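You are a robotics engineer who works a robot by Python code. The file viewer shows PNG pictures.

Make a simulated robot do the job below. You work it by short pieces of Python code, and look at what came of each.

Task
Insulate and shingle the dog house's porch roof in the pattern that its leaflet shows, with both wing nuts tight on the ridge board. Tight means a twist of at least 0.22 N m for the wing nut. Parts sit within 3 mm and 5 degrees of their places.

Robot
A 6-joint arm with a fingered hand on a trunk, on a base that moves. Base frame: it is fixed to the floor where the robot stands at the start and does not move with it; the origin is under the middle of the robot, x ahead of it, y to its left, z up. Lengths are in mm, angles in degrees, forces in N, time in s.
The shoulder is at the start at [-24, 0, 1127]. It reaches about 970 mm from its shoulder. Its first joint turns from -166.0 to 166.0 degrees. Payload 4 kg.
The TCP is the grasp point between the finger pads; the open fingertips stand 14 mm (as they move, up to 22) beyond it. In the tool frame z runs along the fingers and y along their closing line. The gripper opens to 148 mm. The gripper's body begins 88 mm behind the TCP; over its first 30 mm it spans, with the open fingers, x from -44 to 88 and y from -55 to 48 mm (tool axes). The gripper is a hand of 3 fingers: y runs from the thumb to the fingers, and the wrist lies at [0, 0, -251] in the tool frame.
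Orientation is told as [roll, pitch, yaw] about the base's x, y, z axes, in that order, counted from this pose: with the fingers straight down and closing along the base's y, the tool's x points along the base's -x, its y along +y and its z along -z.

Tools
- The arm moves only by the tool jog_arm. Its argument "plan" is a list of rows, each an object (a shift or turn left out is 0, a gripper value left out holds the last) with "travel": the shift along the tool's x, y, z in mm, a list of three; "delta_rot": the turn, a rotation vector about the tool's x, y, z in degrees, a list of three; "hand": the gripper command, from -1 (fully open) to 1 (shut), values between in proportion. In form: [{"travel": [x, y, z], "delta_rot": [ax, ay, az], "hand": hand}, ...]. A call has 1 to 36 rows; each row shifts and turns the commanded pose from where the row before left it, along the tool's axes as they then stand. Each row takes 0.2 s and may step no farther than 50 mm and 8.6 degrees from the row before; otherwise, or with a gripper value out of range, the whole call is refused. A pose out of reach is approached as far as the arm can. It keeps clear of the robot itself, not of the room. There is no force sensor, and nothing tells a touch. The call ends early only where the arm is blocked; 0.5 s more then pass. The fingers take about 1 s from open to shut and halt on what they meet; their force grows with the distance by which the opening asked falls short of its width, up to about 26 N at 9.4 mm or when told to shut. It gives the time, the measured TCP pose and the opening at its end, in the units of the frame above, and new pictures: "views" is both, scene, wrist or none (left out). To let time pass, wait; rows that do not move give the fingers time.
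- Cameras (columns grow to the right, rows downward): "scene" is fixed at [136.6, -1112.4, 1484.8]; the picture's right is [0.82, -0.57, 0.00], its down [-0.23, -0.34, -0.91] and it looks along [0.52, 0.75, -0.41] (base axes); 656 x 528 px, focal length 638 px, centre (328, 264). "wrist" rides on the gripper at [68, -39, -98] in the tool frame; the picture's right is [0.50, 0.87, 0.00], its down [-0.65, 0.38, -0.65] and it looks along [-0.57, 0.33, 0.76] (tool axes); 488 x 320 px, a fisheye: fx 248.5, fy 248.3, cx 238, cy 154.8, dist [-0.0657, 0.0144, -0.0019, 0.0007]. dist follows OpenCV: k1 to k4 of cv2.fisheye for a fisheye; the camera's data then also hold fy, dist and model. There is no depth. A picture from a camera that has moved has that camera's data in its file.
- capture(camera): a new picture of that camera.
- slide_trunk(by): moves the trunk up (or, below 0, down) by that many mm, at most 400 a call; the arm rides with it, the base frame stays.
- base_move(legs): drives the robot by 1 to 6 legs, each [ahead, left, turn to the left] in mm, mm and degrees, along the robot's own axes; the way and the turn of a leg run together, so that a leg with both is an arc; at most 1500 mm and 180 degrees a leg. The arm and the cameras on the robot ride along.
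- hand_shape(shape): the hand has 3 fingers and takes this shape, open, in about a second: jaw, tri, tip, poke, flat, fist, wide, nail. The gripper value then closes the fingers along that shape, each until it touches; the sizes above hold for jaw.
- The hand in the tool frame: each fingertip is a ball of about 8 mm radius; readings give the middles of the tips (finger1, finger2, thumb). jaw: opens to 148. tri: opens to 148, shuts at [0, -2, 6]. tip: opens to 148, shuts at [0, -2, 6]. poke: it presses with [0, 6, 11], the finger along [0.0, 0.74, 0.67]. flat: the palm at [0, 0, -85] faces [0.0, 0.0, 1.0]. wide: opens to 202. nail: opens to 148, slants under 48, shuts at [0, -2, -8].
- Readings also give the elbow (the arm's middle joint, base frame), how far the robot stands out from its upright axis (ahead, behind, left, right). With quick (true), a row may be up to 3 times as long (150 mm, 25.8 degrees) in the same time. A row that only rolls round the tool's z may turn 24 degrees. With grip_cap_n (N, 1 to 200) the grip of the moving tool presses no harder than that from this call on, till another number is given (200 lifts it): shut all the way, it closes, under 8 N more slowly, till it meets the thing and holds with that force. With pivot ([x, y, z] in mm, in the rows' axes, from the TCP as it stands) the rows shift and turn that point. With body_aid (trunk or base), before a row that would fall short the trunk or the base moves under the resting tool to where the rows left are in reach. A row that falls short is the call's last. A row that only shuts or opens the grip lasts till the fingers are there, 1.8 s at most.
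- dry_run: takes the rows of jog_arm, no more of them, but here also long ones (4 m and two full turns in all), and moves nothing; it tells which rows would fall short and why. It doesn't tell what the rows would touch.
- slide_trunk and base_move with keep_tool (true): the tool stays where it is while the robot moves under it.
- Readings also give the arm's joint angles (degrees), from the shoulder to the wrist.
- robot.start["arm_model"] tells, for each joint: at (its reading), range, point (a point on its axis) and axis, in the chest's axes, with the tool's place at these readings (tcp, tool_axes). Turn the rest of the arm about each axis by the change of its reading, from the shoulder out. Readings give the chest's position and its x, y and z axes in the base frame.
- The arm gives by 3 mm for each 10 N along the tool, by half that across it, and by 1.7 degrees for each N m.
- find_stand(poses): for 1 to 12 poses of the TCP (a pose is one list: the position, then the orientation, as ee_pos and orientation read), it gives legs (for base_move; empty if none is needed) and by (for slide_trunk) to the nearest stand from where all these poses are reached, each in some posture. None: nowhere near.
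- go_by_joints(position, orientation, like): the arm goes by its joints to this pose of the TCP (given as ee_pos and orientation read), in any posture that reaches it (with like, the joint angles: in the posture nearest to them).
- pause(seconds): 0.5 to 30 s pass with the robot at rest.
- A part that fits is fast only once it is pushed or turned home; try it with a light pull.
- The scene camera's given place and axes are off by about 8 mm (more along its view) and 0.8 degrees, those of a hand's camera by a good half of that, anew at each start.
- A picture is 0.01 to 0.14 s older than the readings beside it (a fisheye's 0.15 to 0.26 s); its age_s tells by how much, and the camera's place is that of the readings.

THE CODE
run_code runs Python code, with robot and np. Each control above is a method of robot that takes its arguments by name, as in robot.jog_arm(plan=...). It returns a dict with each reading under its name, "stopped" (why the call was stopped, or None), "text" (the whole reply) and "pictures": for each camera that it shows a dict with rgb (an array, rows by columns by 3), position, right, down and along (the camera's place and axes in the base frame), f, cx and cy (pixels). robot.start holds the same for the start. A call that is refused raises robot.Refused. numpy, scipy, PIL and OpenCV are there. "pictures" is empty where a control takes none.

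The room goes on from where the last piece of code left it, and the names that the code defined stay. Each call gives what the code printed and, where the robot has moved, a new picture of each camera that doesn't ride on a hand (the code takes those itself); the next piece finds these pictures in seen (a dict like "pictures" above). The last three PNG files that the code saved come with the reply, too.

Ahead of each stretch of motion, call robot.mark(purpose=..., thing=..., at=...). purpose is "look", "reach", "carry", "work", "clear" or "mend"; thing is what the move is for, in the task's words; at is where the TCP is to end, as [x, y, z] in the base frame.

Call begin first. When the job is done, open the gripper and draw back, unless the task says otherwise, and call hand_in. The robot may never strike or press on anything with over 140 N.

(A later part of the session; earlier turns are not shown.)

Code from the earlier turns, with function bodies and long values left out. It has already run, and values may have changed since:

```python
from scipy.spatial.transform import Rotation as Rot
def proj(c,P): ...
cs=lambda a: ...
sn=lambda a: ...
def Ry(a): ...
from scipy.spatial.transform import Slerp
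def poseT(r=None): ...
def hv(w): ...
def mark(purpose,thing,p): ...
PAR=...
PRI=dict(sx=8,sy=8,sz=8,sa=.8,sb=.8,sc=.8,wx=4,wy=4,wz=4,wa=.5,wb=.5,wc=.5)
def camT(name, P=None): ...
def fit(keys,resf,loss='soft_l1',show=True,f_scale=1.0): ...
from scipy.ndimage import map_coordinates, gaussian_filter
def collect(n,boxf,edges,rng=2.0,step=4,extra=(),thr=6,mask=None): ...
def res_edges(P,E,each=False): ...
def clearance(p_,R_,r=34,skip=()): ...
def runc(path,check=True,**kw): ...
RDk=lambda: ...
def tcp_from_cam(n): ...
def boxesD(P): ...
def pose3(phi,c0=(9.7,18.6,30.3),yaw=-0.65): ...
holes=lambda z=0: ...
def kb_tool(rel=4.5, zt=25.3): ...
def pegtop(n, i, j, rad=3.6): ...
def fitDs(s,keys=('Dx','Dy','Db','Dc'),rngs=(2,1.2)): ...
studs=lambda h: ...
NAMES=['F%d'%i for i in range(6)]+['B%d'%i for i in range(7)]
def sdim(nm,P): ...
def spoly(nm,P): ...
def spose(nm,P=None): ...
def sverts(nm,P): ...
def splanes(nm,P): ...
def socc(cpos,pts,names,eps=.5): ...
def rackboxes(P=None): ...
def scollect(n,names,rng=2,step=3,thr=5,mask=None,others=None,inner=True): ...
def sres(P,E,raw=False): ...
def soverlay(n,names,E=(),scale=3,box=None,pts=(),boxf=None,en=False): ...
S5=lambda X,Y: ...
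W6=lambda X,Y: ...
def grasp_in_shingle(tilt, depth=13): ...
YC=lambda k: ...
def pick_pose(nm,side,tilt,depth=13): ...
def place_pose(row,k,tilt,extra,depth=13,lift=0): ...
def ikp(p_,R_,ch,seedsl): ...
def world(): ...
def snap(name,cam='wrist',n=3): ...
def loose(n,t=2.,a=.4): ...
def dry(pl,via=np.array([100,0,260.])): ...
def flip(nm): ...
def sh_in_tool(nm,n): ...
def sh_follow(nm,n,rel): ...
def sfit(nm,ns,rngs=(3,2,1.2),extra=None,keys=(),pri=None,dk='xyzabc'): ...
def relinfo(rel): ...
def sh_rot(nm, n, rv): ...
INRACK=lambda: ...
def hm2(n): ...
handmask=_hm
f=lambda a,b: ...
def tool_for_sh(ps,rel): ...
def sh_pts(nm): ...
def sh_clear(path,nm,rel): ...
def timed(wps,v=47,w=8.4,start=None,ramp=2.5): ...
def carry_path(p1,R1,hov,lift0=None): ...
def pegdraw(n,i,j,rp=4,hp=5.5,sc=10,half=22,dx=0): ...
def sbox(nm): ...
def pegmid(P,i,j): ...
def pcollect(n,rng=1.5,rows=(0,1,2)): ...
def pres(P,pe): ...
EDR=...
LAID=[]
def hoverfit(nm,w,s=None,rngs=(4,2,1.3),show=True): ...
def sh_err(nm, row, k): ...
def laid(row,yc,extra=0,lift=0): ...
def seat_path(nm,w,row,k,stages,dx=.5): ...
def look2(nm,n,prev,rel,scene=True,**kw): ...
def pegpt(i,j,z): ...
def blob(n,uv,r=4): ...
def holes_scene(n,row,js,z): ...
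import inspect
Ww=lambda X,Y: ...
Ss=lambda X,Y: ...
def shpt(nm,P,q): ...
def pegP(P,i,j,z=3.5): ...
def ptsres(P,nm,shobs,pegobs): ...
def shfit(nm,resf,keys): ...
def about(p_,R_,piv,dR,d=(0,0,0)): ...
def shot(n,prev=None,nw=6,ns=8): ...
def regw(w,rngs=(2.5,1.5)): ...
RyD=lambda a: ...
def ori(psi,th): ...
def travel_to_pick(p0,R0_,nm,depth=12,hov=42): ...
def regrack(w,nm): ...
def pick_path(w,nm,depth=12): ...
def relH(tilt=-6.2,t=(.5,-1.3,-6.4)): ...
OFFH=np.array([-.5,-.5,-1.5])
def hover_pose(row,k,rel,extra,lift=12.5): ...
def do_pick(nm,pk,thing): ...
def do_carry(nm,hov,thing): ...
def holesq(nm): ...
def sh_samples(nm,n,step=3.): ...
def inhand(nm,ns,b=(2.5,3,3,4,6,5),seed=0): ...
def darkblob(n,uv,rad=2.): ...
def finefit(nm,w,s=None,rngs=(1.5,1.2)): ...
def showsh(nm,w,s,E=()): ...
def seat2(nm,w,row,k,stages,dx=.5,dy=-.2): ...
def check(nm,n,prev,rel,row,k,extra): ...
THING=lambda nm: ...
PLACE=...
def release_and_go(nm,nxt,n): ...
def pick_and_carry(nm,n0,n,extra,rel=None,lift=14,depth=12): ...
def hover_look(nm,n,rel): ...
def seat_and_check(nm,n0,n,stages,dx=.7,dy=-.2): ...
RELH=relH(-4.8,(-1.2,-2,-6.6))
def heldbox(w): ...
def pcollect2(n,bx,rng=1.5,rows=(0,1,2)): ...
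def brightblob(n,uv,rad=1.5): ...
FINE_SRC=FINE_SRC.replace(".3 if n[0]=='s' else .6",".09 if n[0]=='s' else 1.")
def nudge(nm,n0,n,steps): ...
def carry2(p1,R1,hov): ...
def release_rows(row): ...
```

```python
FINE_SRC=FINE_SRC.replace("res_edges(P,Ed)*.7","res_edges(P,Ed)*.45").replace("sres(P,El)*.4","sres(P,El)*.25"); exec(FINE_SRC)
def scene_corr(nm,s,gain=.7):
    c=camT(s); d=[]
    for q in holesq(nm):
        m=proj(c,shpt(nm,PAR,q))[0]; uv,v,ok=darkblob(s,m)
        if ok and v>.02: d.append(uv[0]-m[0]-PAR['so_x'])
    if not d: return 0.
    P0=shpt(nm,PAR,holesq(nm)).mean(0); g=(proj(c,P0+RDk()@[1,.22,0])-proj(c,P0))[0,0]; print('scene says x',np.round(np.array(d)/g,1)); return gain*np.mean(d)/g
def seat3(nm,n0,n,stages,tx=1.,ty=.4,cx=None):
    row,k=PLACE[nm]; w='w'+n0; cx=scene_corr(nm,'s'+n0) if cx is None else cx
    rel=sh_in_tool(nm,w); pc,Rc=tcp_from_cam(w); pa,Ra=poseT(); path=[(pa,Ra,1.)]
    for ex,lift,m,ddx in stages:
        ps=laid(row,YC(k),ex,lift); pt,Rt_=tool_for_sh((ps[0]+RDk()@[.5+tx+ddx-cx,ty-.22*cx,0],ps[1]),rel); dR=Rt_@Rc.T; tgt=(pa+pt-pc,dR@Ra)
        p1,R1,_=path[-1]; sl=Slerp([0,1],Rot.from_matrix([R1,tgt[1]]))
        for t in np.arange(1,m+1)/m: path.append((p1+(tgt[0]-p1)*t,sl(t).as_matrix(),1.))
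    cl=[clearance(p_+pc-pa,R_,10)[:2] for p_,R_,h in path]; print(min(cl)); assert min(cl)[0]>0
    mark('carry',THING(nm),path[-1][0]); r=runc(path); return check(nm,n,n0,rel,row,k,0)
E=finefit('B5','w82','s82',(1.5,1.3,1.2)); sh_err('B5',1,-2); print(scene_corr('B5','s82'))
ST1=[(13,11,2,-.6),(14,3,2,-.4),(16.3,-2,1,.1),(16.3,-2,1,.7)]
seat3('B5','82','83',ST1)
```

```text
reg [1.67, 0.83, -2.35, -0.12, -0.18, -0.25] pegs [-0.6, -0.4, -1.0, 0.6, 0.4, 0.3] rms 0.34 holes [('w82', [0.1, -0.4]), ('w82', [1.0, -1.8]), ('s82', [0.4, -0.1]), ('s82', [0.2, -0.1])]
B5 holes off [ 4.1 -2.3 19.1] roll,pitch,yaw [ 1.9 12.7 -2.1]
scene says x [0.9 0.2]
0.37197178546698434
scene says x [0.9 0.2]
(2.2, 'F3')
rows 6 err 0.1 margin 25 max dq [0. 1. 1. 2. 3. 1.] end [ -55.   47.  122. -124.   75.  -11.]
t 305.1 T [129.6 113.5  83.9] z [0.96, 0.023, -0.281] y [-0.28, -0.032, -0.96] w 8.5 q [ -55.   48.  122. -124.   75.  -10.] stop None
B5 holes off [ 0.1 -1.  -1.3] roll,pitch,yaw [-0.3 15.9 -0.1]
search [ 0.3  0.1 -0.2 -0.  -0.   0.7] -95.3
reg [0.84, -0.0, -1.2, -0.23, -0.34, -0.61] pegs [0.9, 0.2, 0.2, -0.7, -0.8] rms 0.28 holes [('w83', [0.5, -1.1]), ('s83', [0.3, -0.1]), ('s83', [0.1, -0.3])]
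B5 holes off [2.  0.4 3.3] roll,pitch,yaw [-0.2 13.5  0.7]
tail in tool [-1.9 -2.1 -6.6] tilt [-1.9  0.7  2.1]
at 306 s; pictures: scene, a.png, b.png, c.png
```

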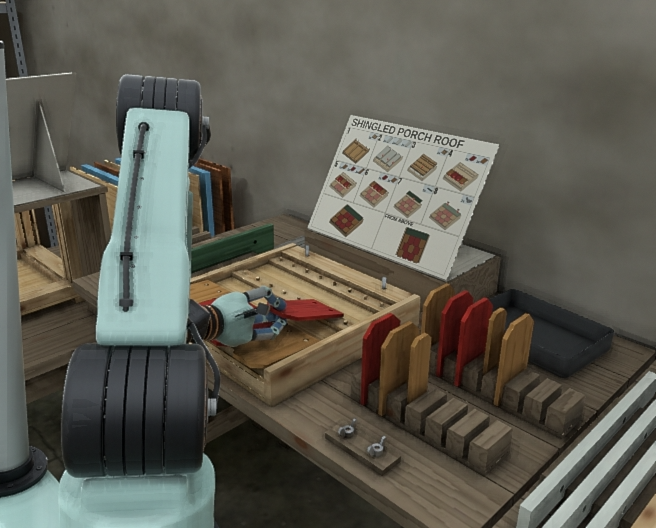

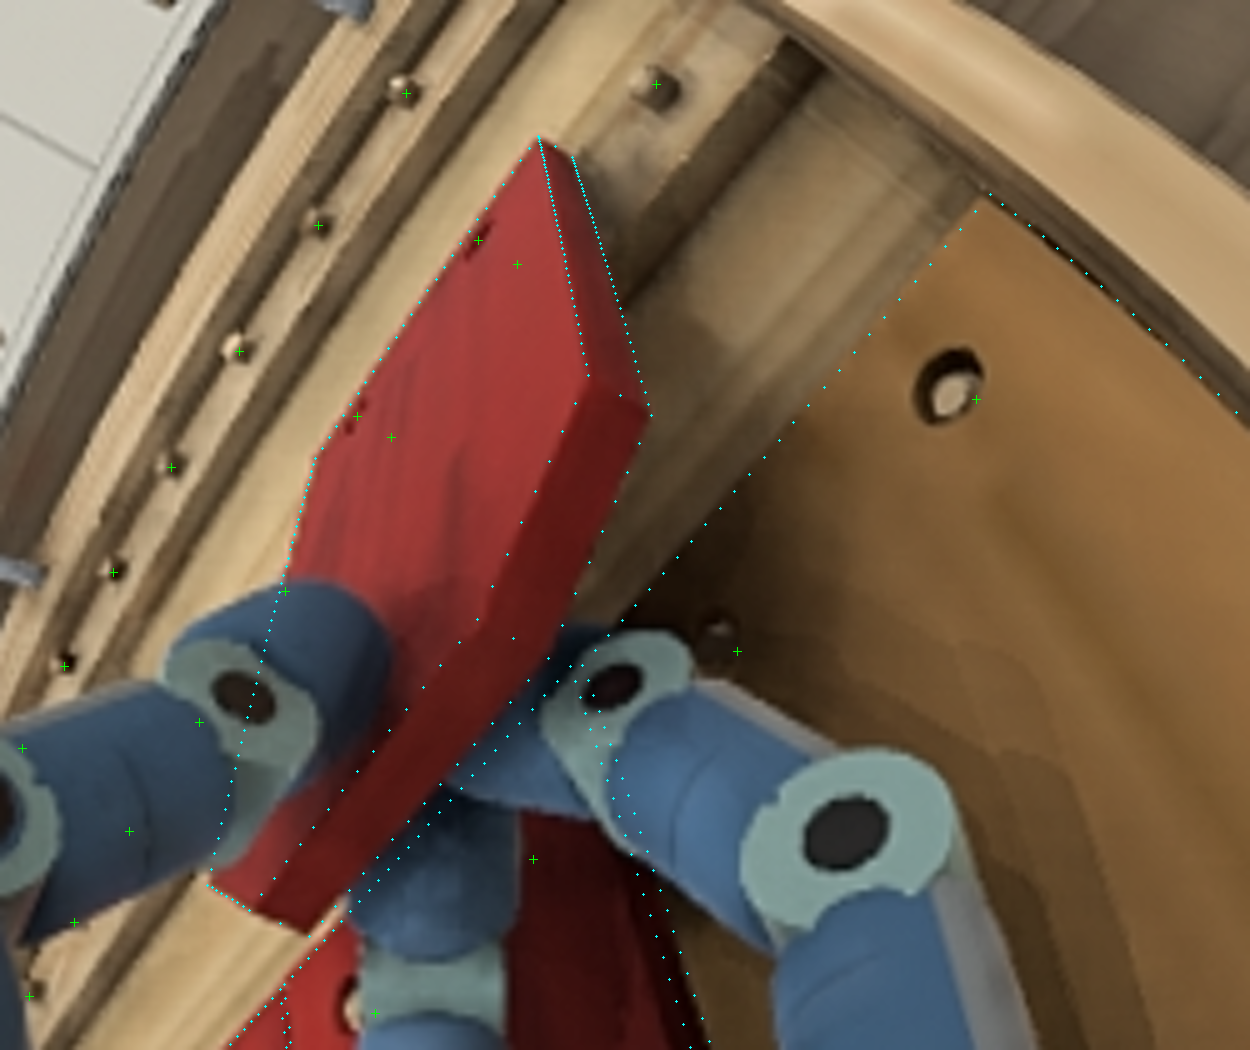

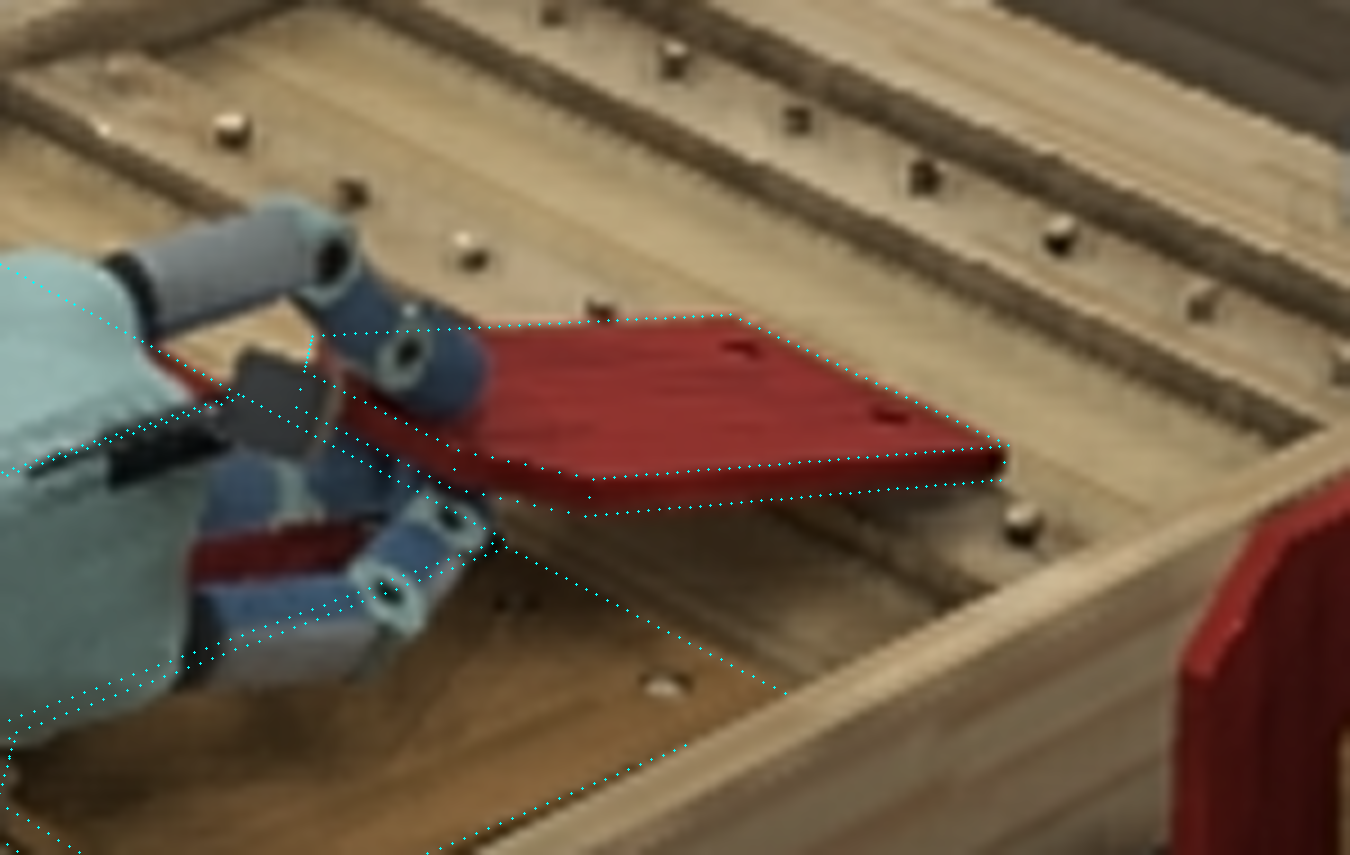

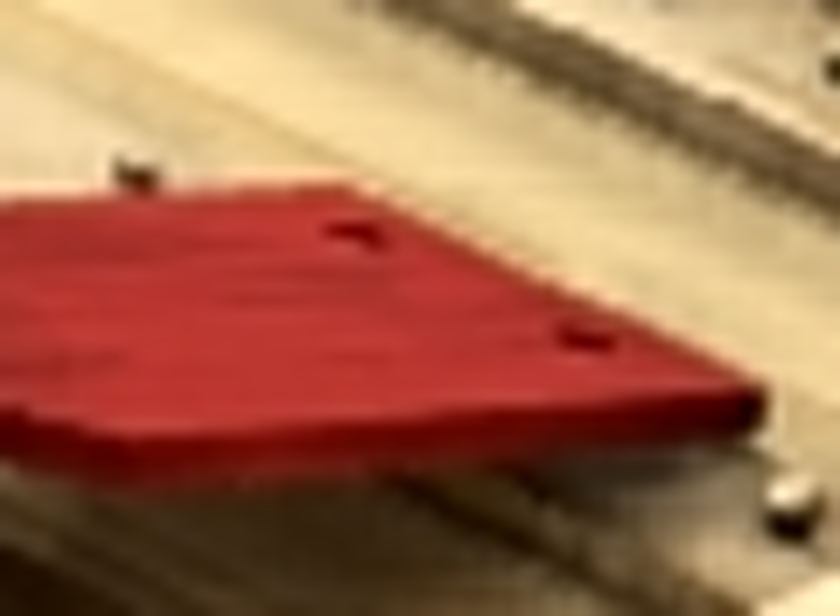

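```python
_rel0=release_rows; LASTW=['w83']
def release_rows(row):
    if row==0: return _rel0(0)
    w=LASTW[0]; pa,Ra=poseT(); pc,Rc=tcp_from_cam(w); Rb=RDk()@Ry(PAR['bs']); o_=laid(row,YC(0))[0]; ft=np.array([0,8.5,6.])
    z=Rb.T@Rc[:,2]; th0=-np.degrees(np.arcsin(z[2])); f0=Rb.T@(pc+Rc@ft-o_); print('tips at',f0.round(1),'pitch',round(th0,1))
    path=[(pa,Ra,1.),(pa,Ra,hv(18))]; zt=10.8
    for t,zz,b in((.36,.2,.5),(.72,.62,2),(1,1,5),(1.1,1,13),(1.25,1,26)):
        dR=Rb@Ry((29-th0)*t)@Rb.T; f=np.array([f0[0]-b,f0[1],f0[2]+(zt-f0[2])*zz+(2 if b>20 else 0)]); R_=dR@Rc; p_=o_+Rb@f-R_@ft
        path.append((pa+p_-pc,dR@Ra,hv(18 if b<20 else 22)))
    print([clearance(p_+pc-pa,R_,8+37*(1-h))[:2] for p_,R_,h in path]); return path
release_and_go('B5','B4','84'); pick_and_carry('B4','84','85',13,lift=13)
```

```text
tips at [ 16.4 -93.3  21.4] pitch 11.7
[(3.6, 'F3'), (2.5, 'F3'), (6.1, 'F3'), (6.1, 'F3'), (2.5, 'F3'), (2.5, 'F3'), (3.7, 'F3')]
rows 21 err 0.2 margin 21 max dq [ 6.  7. 13. 12.  9.  9.] end [  4.  44.  56.   0.  73. -93.]
clear (17.5, 'B5', 12) (98.1, 'F3', 13)
t 307.9 T [106.  113.9  77.7] z [0.784, 0.026, -0.62] y [-0.619, -0.027, -0.785] w 22.5 q [ -54.   36.  124. -114.   48.  -23.] stop None
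t 311.3 T [ 333.5 -257.7  177.2] z [0.0, 0.005, -1.0] y [0.003, 1.0, 0.005] w 35.9 q [  4.  44.  56.   1.  72. -93.] stop None
reg [1.2, -2.43, 0.26, 0.07, 0.1, 0.07] 528 0.5
B4 n 93 rms 0.39
tail moved [-0.   0.2 -0.6] [-0.   0.1 -0.1]
pick step [  0.1   0.4 -41.2]
rows 25 err 0.1 margin 29 max dq [6. 7. 9. 9. 6. 8.] end [ -62.   54.  104. -113.   76.  -20.]
clear (12.1, 'B3', 9) (23.6, 'B3') (96.4, 'F3', 13)
t 313.0 T [ 334.6 -257.9  138.1] z [0.002, -0.002, -1.0] y [0.002, 1.0, -0.002] w 35.9 q [  3.  46.  59.   0.  68. -93.] stop None
t 314.5 T [ 334.5 -257.8  138.3] z [0.002, -0.002, -1.0] y [0.002, 1.0, -0.002] w 9.4 q [  3.  46.  59.   0.  68. -93.] stop None
[[6.3, 5.4, 6.4], [-7.9, 5.2, 4.4], [-0.3, -14.8, 6.3]]
10.0 [[6.8, 5.2, 5.5], [-5.9, 4.9, 3.8], [0.1, -13.9, 5.5]]
rows 21 err 0.1 margin 29 max dq [6. 7. 9. 9. 6. 8.] end [ -62.   54.  104. -113.   76.  -20.]
t 319.8 T [132.7 207.5  92.2] z [0.975, -0.017, -0.22] y [-0.22, 0.006, -0.976] w 10.0 q [ -62.   54.  104. -113.   75.  -20.] stop None
search [ 0.8 -1.   0.1  0.   0.7  0.3] -82.6
B4 holes off [ 1.4  0.5 11. ] roll,pitch,yaw [-0.1 13.6 -0.7]
B5 n 174 rms 0.44
B5 holes off [ 0.1  0.3 -0.3] roll,pitch,yaw [-0.1 -0.3  0.1]
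reg [-0.16, 1.88, -1.07, -0.33, -0.25, -0.93] pegs [-0.1, 0.5, -0.0] rms 0.35 holes [('w85', [-1.2, 1.5]), ('s85', [0.3, -0.4]), ('s85', [-0.1, -0.1])]
B4 holes off [ 1.3 -1.1 11.1] roll,pitch,yaw [-0.6 13.5 -1.6]
tail in tool [-0.5 -2.1 -5.9] tilt [-5.4  0.4 -0.3]
at 320 s; pictures: scene, c.png, a.png, b.png
```

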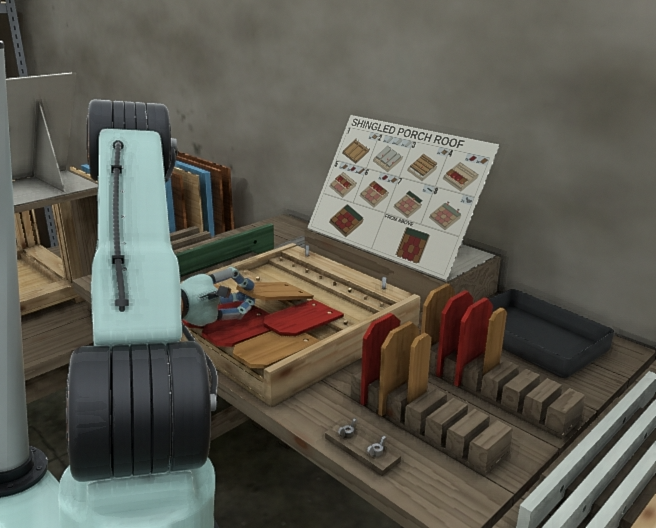

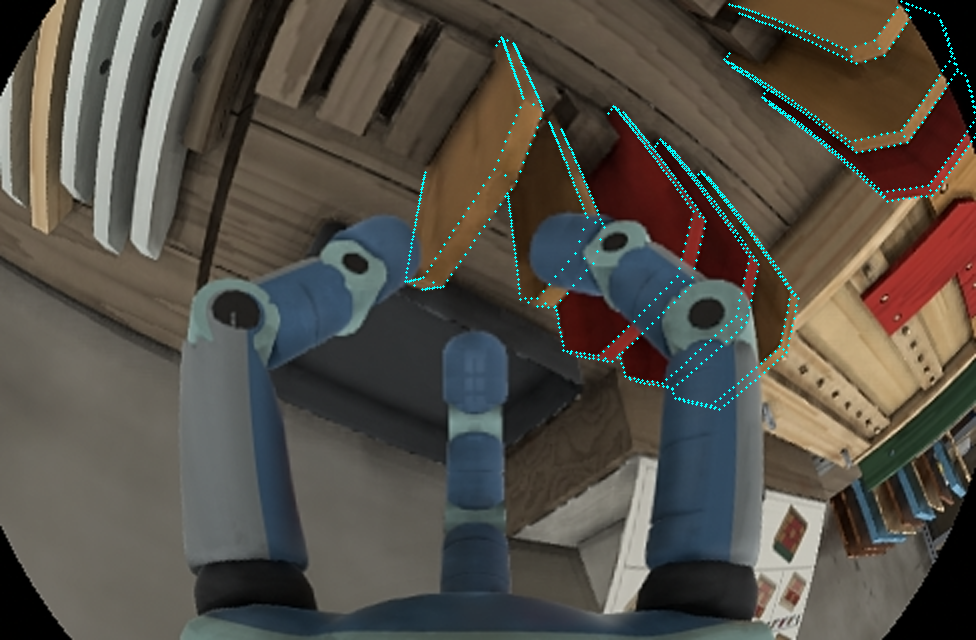

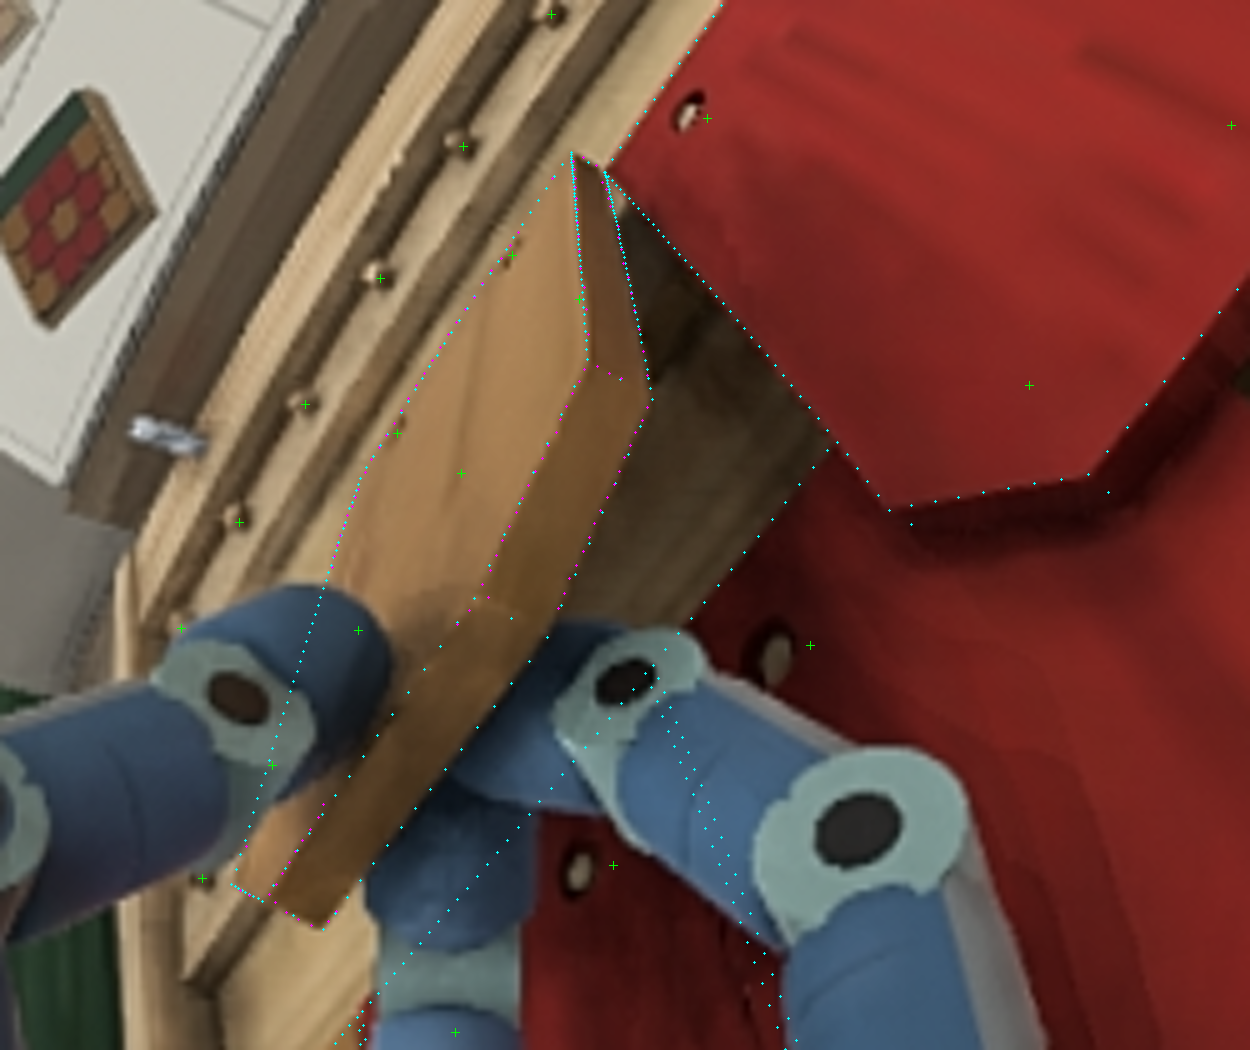

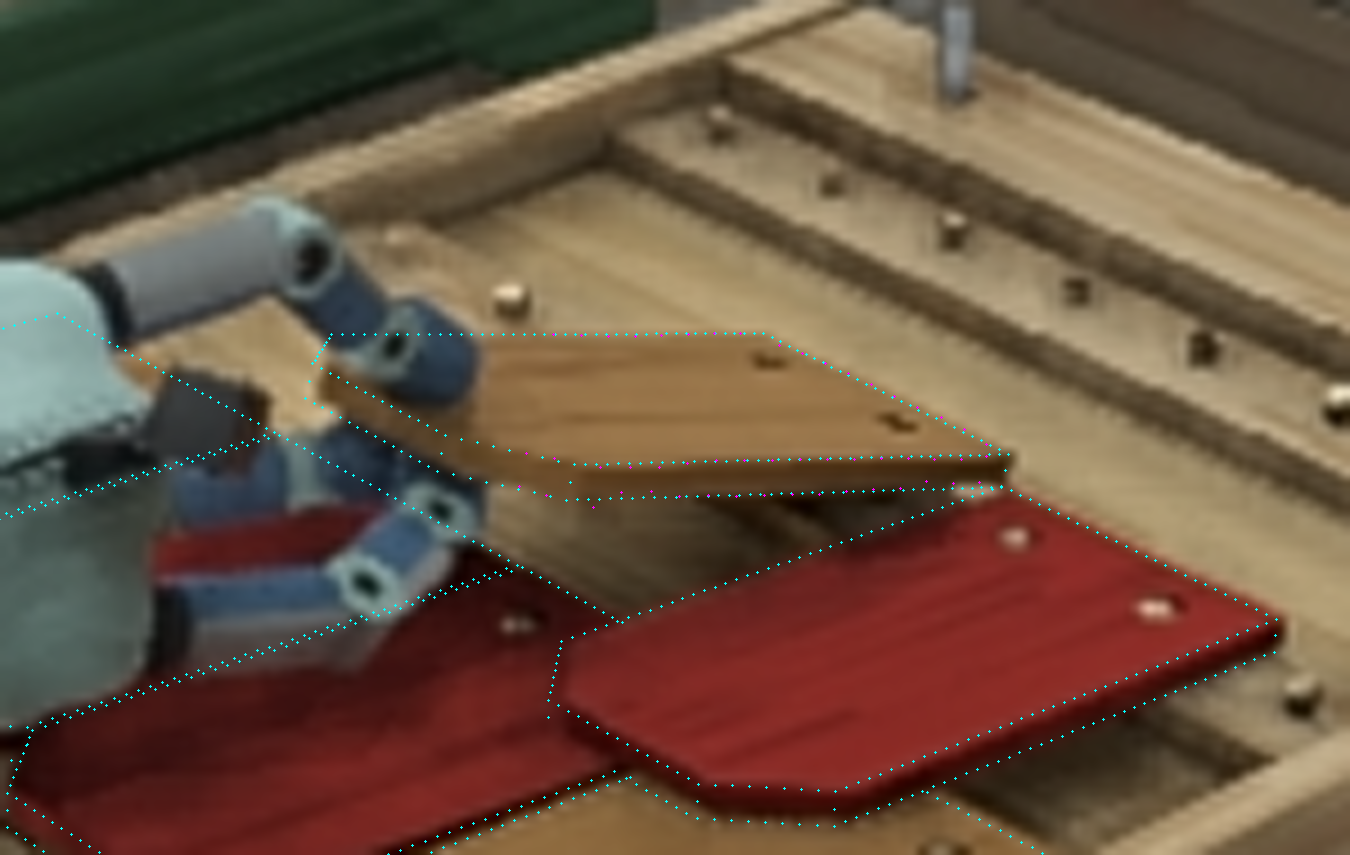

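```python
def covered():
    s=set()
    for nm in LAID:
        row,k=PLACE[nm]; s|={(row,int(round(k+3.5)))} if abs(k)==3.5 else {(row,int(k+3)),(row,int(k+4))}
    return s
def tcollect(n,rad=4.,held=None):
    c=camT(n); Rb=RDk()@Ry(PAR['bs']); mask=handmask(n); out=[]; L=np.log(c['rgb'][...,1].astype(float)+10); g=np.arange(-10,10.01,.4); X,Y=np.meshgrid(g,g); H_,W_=mask.shape
    for (i,j) in sorted(covered()):
        q=pegP(PAR,i,j,7.3); d=np.linalg.norm(q-c['position']); uv=proj(c,q)[0]
        if d>300 or not(6<uv[0]<W_-7 and 6<uv[1]<H_-7): continue
        ring=np.array([q+Rb@[5*cs(a),5*sn(a),1.5] for a in range(0,360,60)]); ur=proj(c,ring).round().astype(int)
        if mask[np.clip(ur[:,1],0,H_-1),np.clip(ur[:,0],0,W_-1)].sum()>1 or socc(c['position'],ring+Rb@[0,0,1.],NAMES).any(): continue
        U=proj(c,q+np.c_[X.ravel(),Y.ravel(),0*X.ravel()]@Rb.T); im=map_coordinates(L,[U[:,1],U[:,0]],order=1,mode='nearest').reshape(X.shape)
        dog=gaussian_filter(im,1.7/.4)-gaussian_filter(im,3.2/.4); dog[np.hypot(X,Y)>rad]=-9; k=np.unravel_index(dog.argmax(),dog.shape)
        if dog[k]<.03 or np.hypot(X[k],Y[k])>rad-.5: continue
        p=q+Rb@[X[k],Y[k],0]; lat=np.cross(Rb[:,2],q-c['position']); lat/=np.linalg.norm(lat); u0=proj(c,p)[0]; rd=np.cross(lat,Rb[:,2]); t=proj(c,p+rd)[0]-u0; t/=np.linalg.norm(t)
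        out.append((i,j,u0,np.array([-t[1],t[0]]),t,c['f']/d,(round(X[k],1),round(Y[k],1))))
    return n,out
def tres(P,te):
    n,o=te; c=camT(n,P); r=[np.zeros(0)]
    for i,j,u0,nr,t,sc,_ in o:
        d=proj(c,pegP(P,i,j,7.3))[0]-u0; r.append([d@nr/(.2+.15*sc),d@t/(.5+.5*sc)])
    return np.concatenate(r)
def loose(n,t=1.5,a=.2):
    for x in 'xyz': PRI[n+'_'+x]=t
    for x in 'abc': PRI[n+'_'+x]=a
def regw(w,rngs=(2.5,1.5)):
    wk=[w+'_'+x for x in 'xyzabc']
    for rng in rngs:
        ex=[sbox(k) for k in NAMES]; Ed=collect(w,boxesD,EDR,rng,thr=4,extra=ex); pe=pcollect(w,min(rng,2.5)); te=tcollect(w)
        fit(wk,lambda P:np.r_[res_edges(P,Ed)*.5,pres(P,pe)*1.5,tres(P,te)*1.5],show=False)
    return Ed
FINE_SRC=FINE_SRC.replace("El=scollect(w,LAID,rng,thr=5,inner=False)","te=tcollect(w)").replace("sres(P,El)*.25","tres(P,te)*1.8").replace("'rms',","'tops',[(o[0],o[1],o[-1]) for o in tcollect(w)[1]],'rms',"); exec(FINE_SRC)
rel=sh_in_tool('B4','w85'); loose('w85')
for x_,v_ in zip('xyzabc',(0,0,-1.2,-.1,-.1,-.2)): PAR['w85_'+x_]=v_
sh_follow('B4','w85',rel); regw('w85',(3,2,1.5)); sh_follow('B4','w85',rel); sh_err('B4',1,0)
E=finefit('B4','w85','s85',(1.5,1.3,1.2)); sh_err('B4',1,0); print(scene_corr('B4','s85')); showsh('B4','w85','s85',E)
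```

```text
B4 holes off [ 1.5 -2.9 11.3] roll,pitch,yaw [-0.4 13.7 -0.6]
reg [-0.56, -0.76, -0.17, -0.28, -0.1, -0.36] pegs [-0.3, 0.4, 0.1, -0.7] tops [(0, 6, (np.float64(0.0), np.float64(0.8))), (0, 7, (np.float64(0.4), np.float64(1.2))), (1, 2, (np.float64(0.8), np.float64(0.4)))] rms 0.33 holes [('w85', [-1.1, 1.3]), ('s85', [-0.0, -0.4]), ('s85', [-0.2, -0.1])]
B4 holes off [ 0.7 -2.4 11.7] roll,pitch,yaw [-0.5 13.7 -1. ]
scene says x [-0.5 -1.6]
-0.7286723077704521
at 320 s; pictures: a.png, b.png
```

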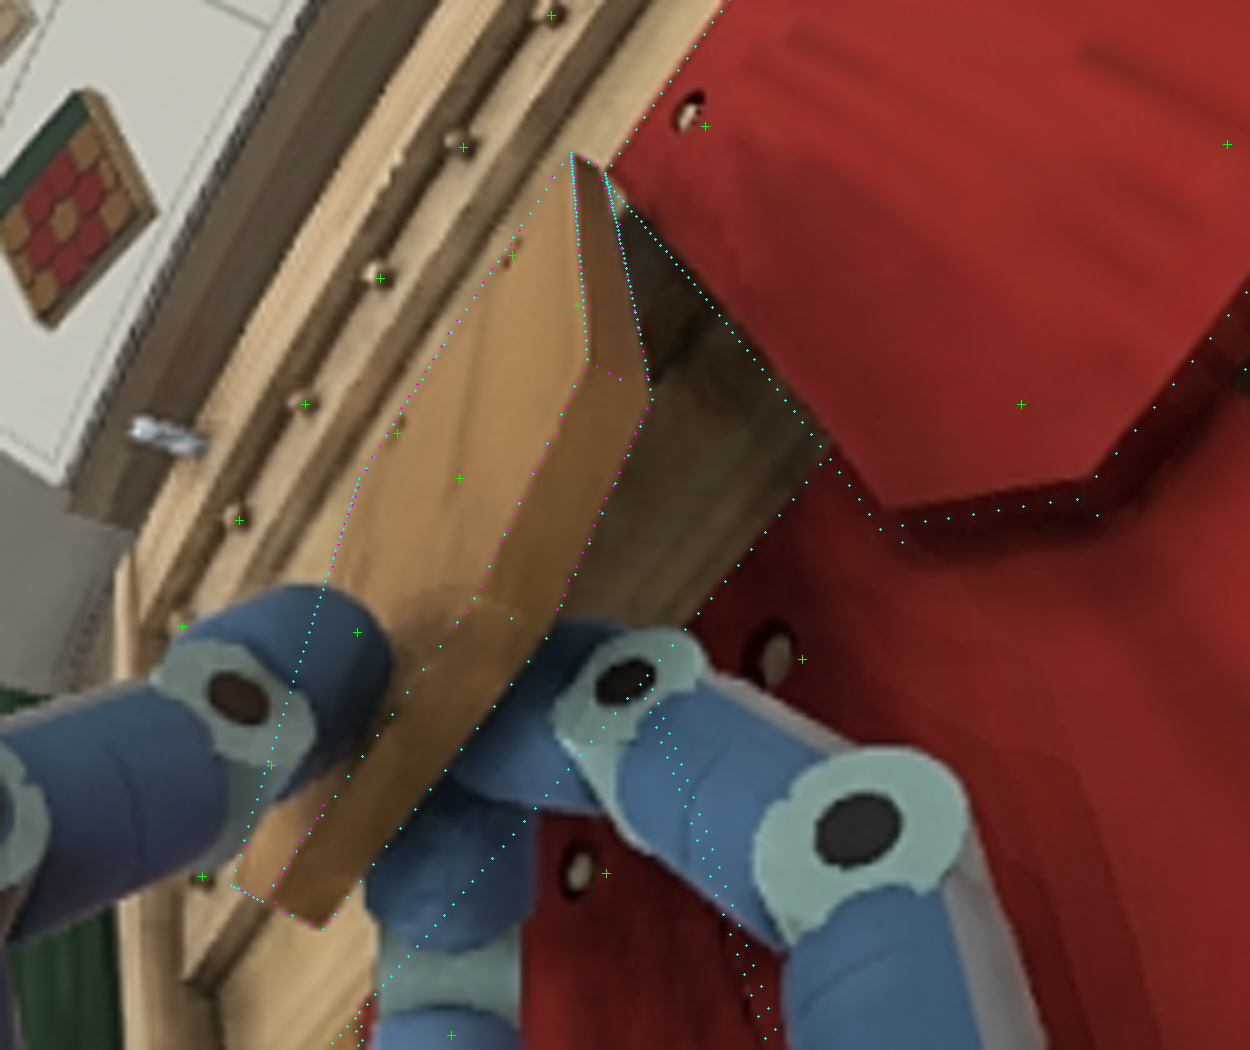

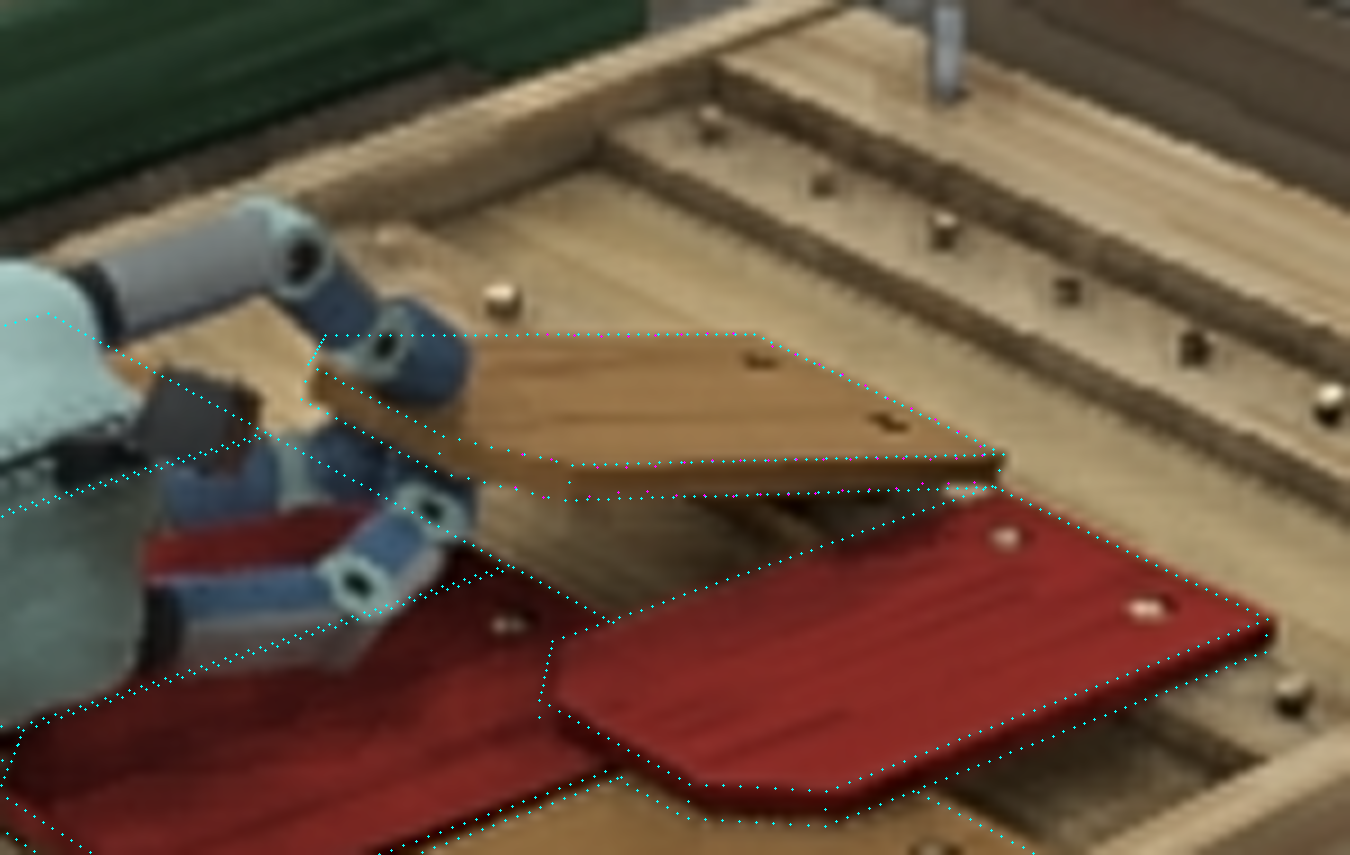

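```python
src=inspect.getsource(tcollect).replace(".sum()>1 or",".sum()>3 or").replace("(round(X[k],1),round(Y[k],1))","[round(float(X[k]),1),round(float(Y[k]),1)]"); TSRC=src; exec(src)
print([(o[0],o[1],o[-1]) for o in tcollect('w85')[1]])
seat3('B4','85','86',ST1,ty=.2,cx=-.4); LASTW[0]='w86'
```

```text
[(0, 3, [0.0, 0.8]), (0, 4, [0.4, 1.6]), (0, 6, [0.0, 0.8]), (0, 7, [0.4, 1.2]), (1, 2, [0.8, 0.4])]
(2.9, 'F3')
rows 6 err 0.0 margin 39 max dq [0. 1. 0. 1. 3. 1.] end [ -62.   53.  104. -114.   72.  -20.]
t 321.8 T [130.8 208.1  83. ] z [0.966, -0.002, -0.259] y [-0.259, 0.011, -0.966] w 10.1 q [ -62.   54.  104. -114.   73.  -20.] stop None
B4 holes off [ 0.7  0.1 -0.7] roll,pitch,yaw [ 0.1 15.8 -0. ]
search [-0.4 -0.5  0.  -0.   0.1  0.3] -86.7
reg [0.58, -0.17, -0.57, -0.23, -0.05, -0.26] pegs [-0.5, 0.6, 0.1, -0.0, -0.1] tops [(0, 3, [0.0, -0.4]), (0, 6, [0.4, 1.2]), (0, 7, [0.8, 0.8]), (1, 2, [0.8, 0.0])] rms 0.29 holes [('w86', [-0.0, -0.7]), ('w86', [-0.6, 0.9]), ('s86', [-0.7, -0.6]), ('s86', [0.3, 0.1])]
B4 holes off [ 2.1 -0.1  3.7] roll,pitch,yaw [ 0.1 13.7 -0.1]
tail in tool [-0.7 -1.6 -6. ] tilt [-3.3  0.5 -0.2]
at 322 s; pictures: scene, a.png, b.png, c.png
```

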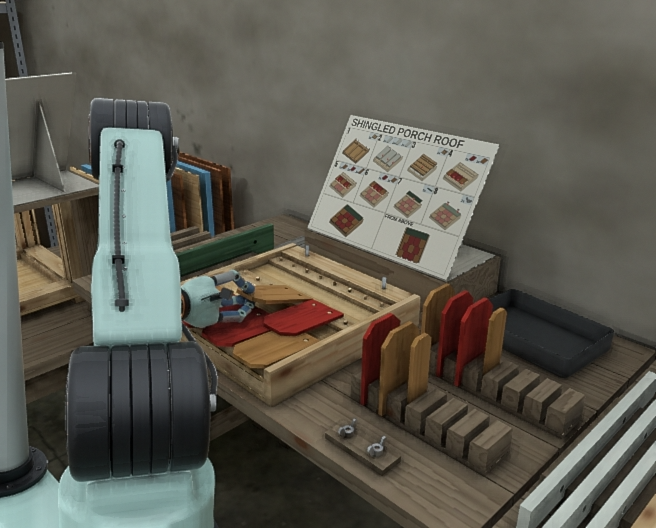

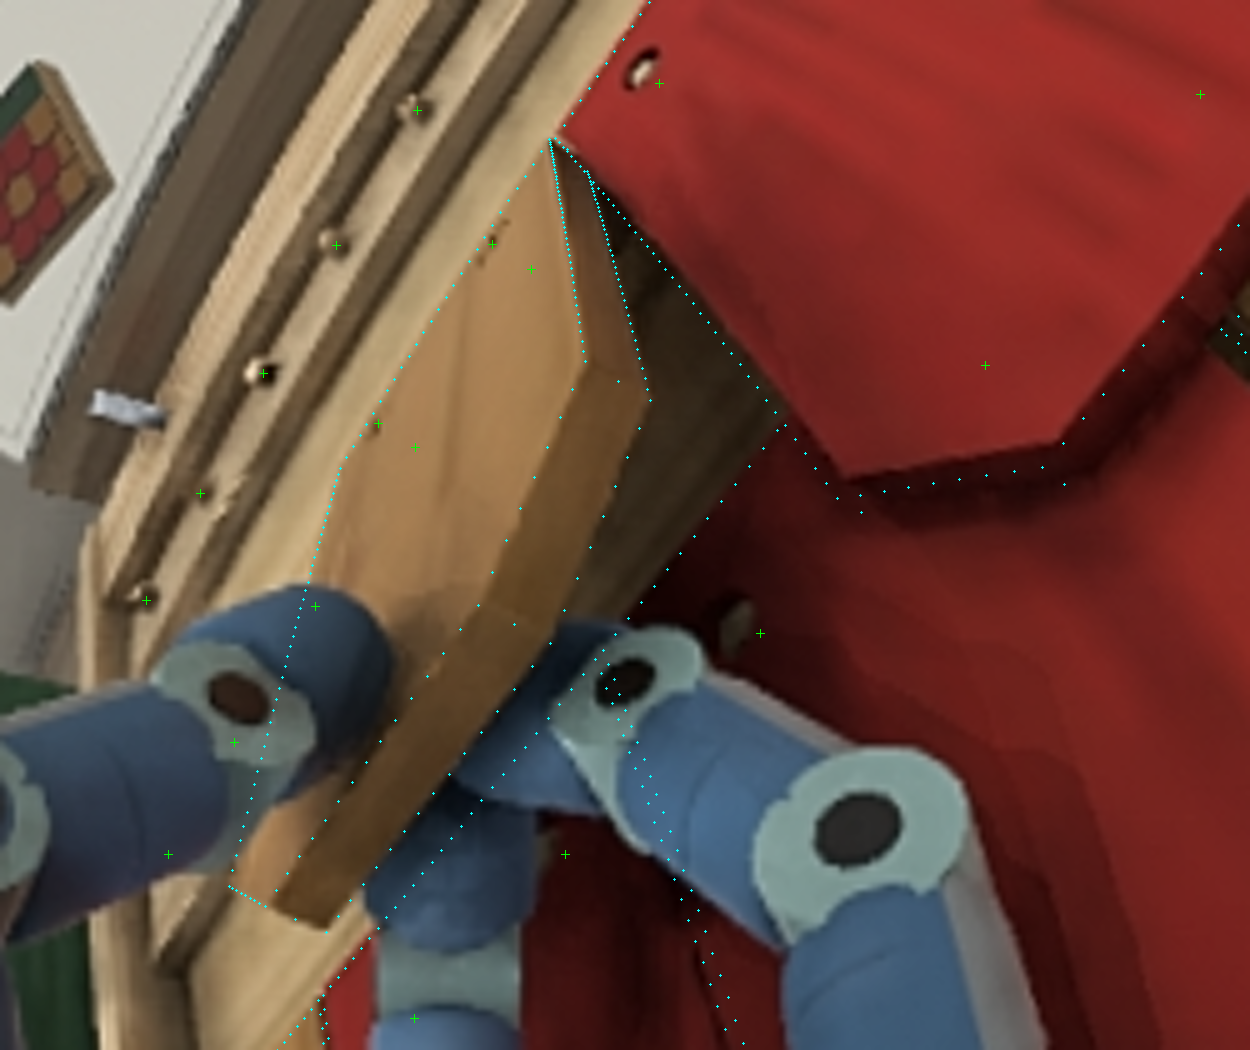

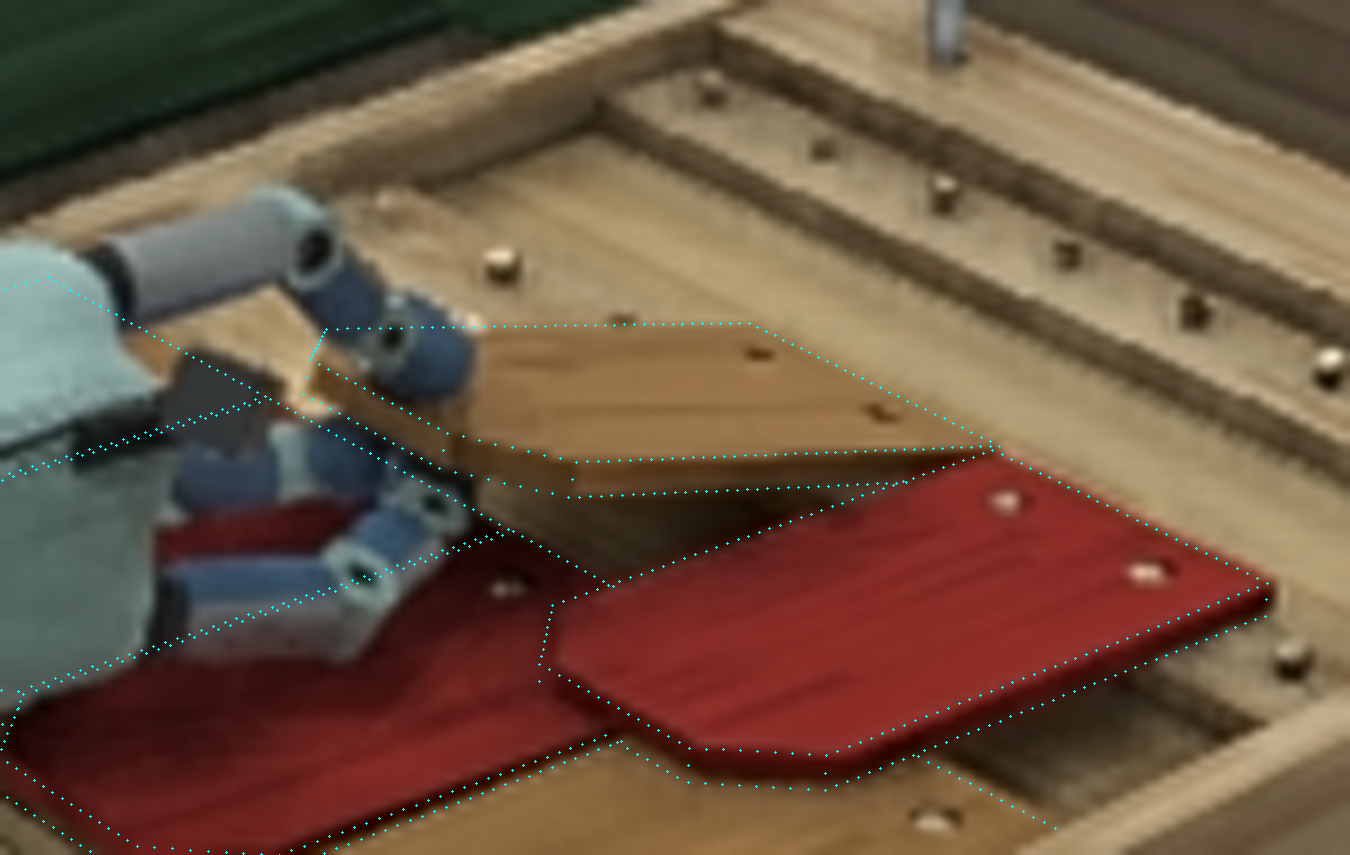

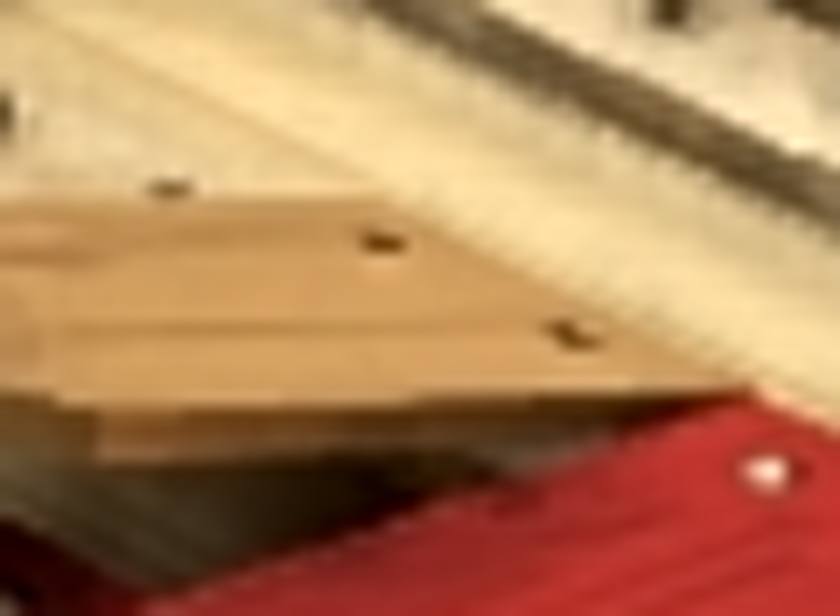

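```python
def hover_look(nm,n,rel):
    row,k=PLACE[nm]; shot(n); w,s='w'+n,'s'+n
    for x_,d_ in zip('xyz',OFFH): PAR[w+'_'+x_]=d_
    sh_follow(nm,w,rel); regw(w,(4,2.5,1.5)); sh_follow(nm,w,rel); inhand(nm,[w,s],b=(4,3.5,3,4,5,5)); sh_err(nm,row,k)
    E=finefit(nm,w,s,(1.5,1.3,1.2)); sh_err(nm,row,k); relinfo(sh_in_tool(nm,w)); scene_corr(nm,s)
    if LAID: sfit(LAID[-1],[w,s],rngs=(2,1.3),pri=dict(x=1,y=1,z=.5,a=.5,b=.5,c=1)); sh_err(LAID[-1],*PLACE[LAID[-1]])
    showsh(nm,w,s,E)
OFFH=np.array([.3,-.4,-1.])
release_and_go('B4','B3','87'); pick_and_carry('B3','87','88',13,rel=relH(-4.2,(-1.2,-2,-6.6)),lift=18)
```

```text
tips at [16.4 -0.4 23. ] pitch 10.4
[(4.8, 'F3'), (3.7, 'F3'), (7.1, 'F3'), (6.8, 'F3'), (2.6, 'F3'), (2.6, 'F3'), (3.7, 'F3')]
rows 21 err 0.2 margin 37 max dq [ 7.  6. 12.  9.  9.  6.] end [ -0.  44.  56.  -0.  73. -89.]
clear (16.0, 'B4', 12) (94.6, 'F3', 13)
t 324.6 T [112.2 208.1  74.8] z [0.785, -0.001, -0.62] y [-0.62, 0.019, -0.785] w 24.4 q [-60.  43. 106. -97.  49. -36.] stop None
t 328.1 T [ 339.9 -218.8  176.9] z [-0.005, -0.002, -1.0] y [-0.003, 1.0, -0.002] w 34.9 q [ -0.  45.  54.  -0.  74. -90.] stop None
reg [3.16, -2.58, 0.47, -0.04, 0.14, 0.04] 435 0.53
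B3 n 67 rms 0.32
tail moved [ 0.  -0.1 -0.4] [ 0.4 -0.7 -1. ]
pick step [ -4.9   1.5 -41. ]
rows 24 err 0.2 margin 13 max dq [ 5.  9.  9. 12.  8. 11.] end [ -51.   46.  131. -128.   82.   -2.]
clear (12.5, 'B2', 9) (22.7, 'B0') (101.8, 'B6', 13)
t 329.6 T [ 333.  -218.2  136.3] z [0.018, 0.017, -1.0] y [0.015, 1.0, 0.017] w 34.9 q [  0.  45.  61.   1.  65. -90.] stop None
t 330.9 T [ 333.1 -218.1  136.5] z [0.019, 0.019, -1.0] y [0.015, 1.0, 0.019] w 8.7 q [  0.  45.  61.   1.  65. -90.] stop None
[[7.0, 6.5, 4.7], [-7.7, 7.0, 4.8], [0.0, -13.3, 6.2]]
8.5 [[6.7, 7.5, 4.2], [-5.5, 6.9, 4.1], [-0.3, -11.8, 6.8]]
rows 20 err 0.1 margin 13 max dq [ 5.  9.  9. 12.  8. 11.] end [ -51.   46.  131. -128.   82.   -3.]
t 335.9 T [127.3  50.2  95.2] z [0.974, -0.013, -0.227] y [-0.227, 0.007, -0.974] w 8.4 q [ -51.   46.  130. -128.   82.   -3.] stop None
search [ 1.   0.3 -1.1 -0.4 -0.1 -0.9] -62.6
B3 holes off [ 0.9 -0.1 16.9] roll,pitch,yaw [-0.9 13.  -1.2]
reg [-0.3, 0.51, -1.18, -0.18, -0.24, -0.36] pegs [-0.9, 0.5, 0.3, 0.1, -0.2] tops [] rms 0.38 holes [('w88', [-1.0, 1.6]), ('s88', [0.3, -0.2])]
B3 holes off [-0.  -1.9 16.8] roll,pitch,yaw [-1.4 12.5 -2. ]
tail in tool [-1.5 -1.1 -6.5] tilt [-4.   1.6 -1. ]
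scene says x [0.2]
B4 n 88 rms 0.26
B4 holes off [ 3.1 -0.1 -0.1] roll,pitch,yaw [-0.4 -0.4 -0.5]
at 336 s; pictures: scene, c.png, a.png, b.png
```

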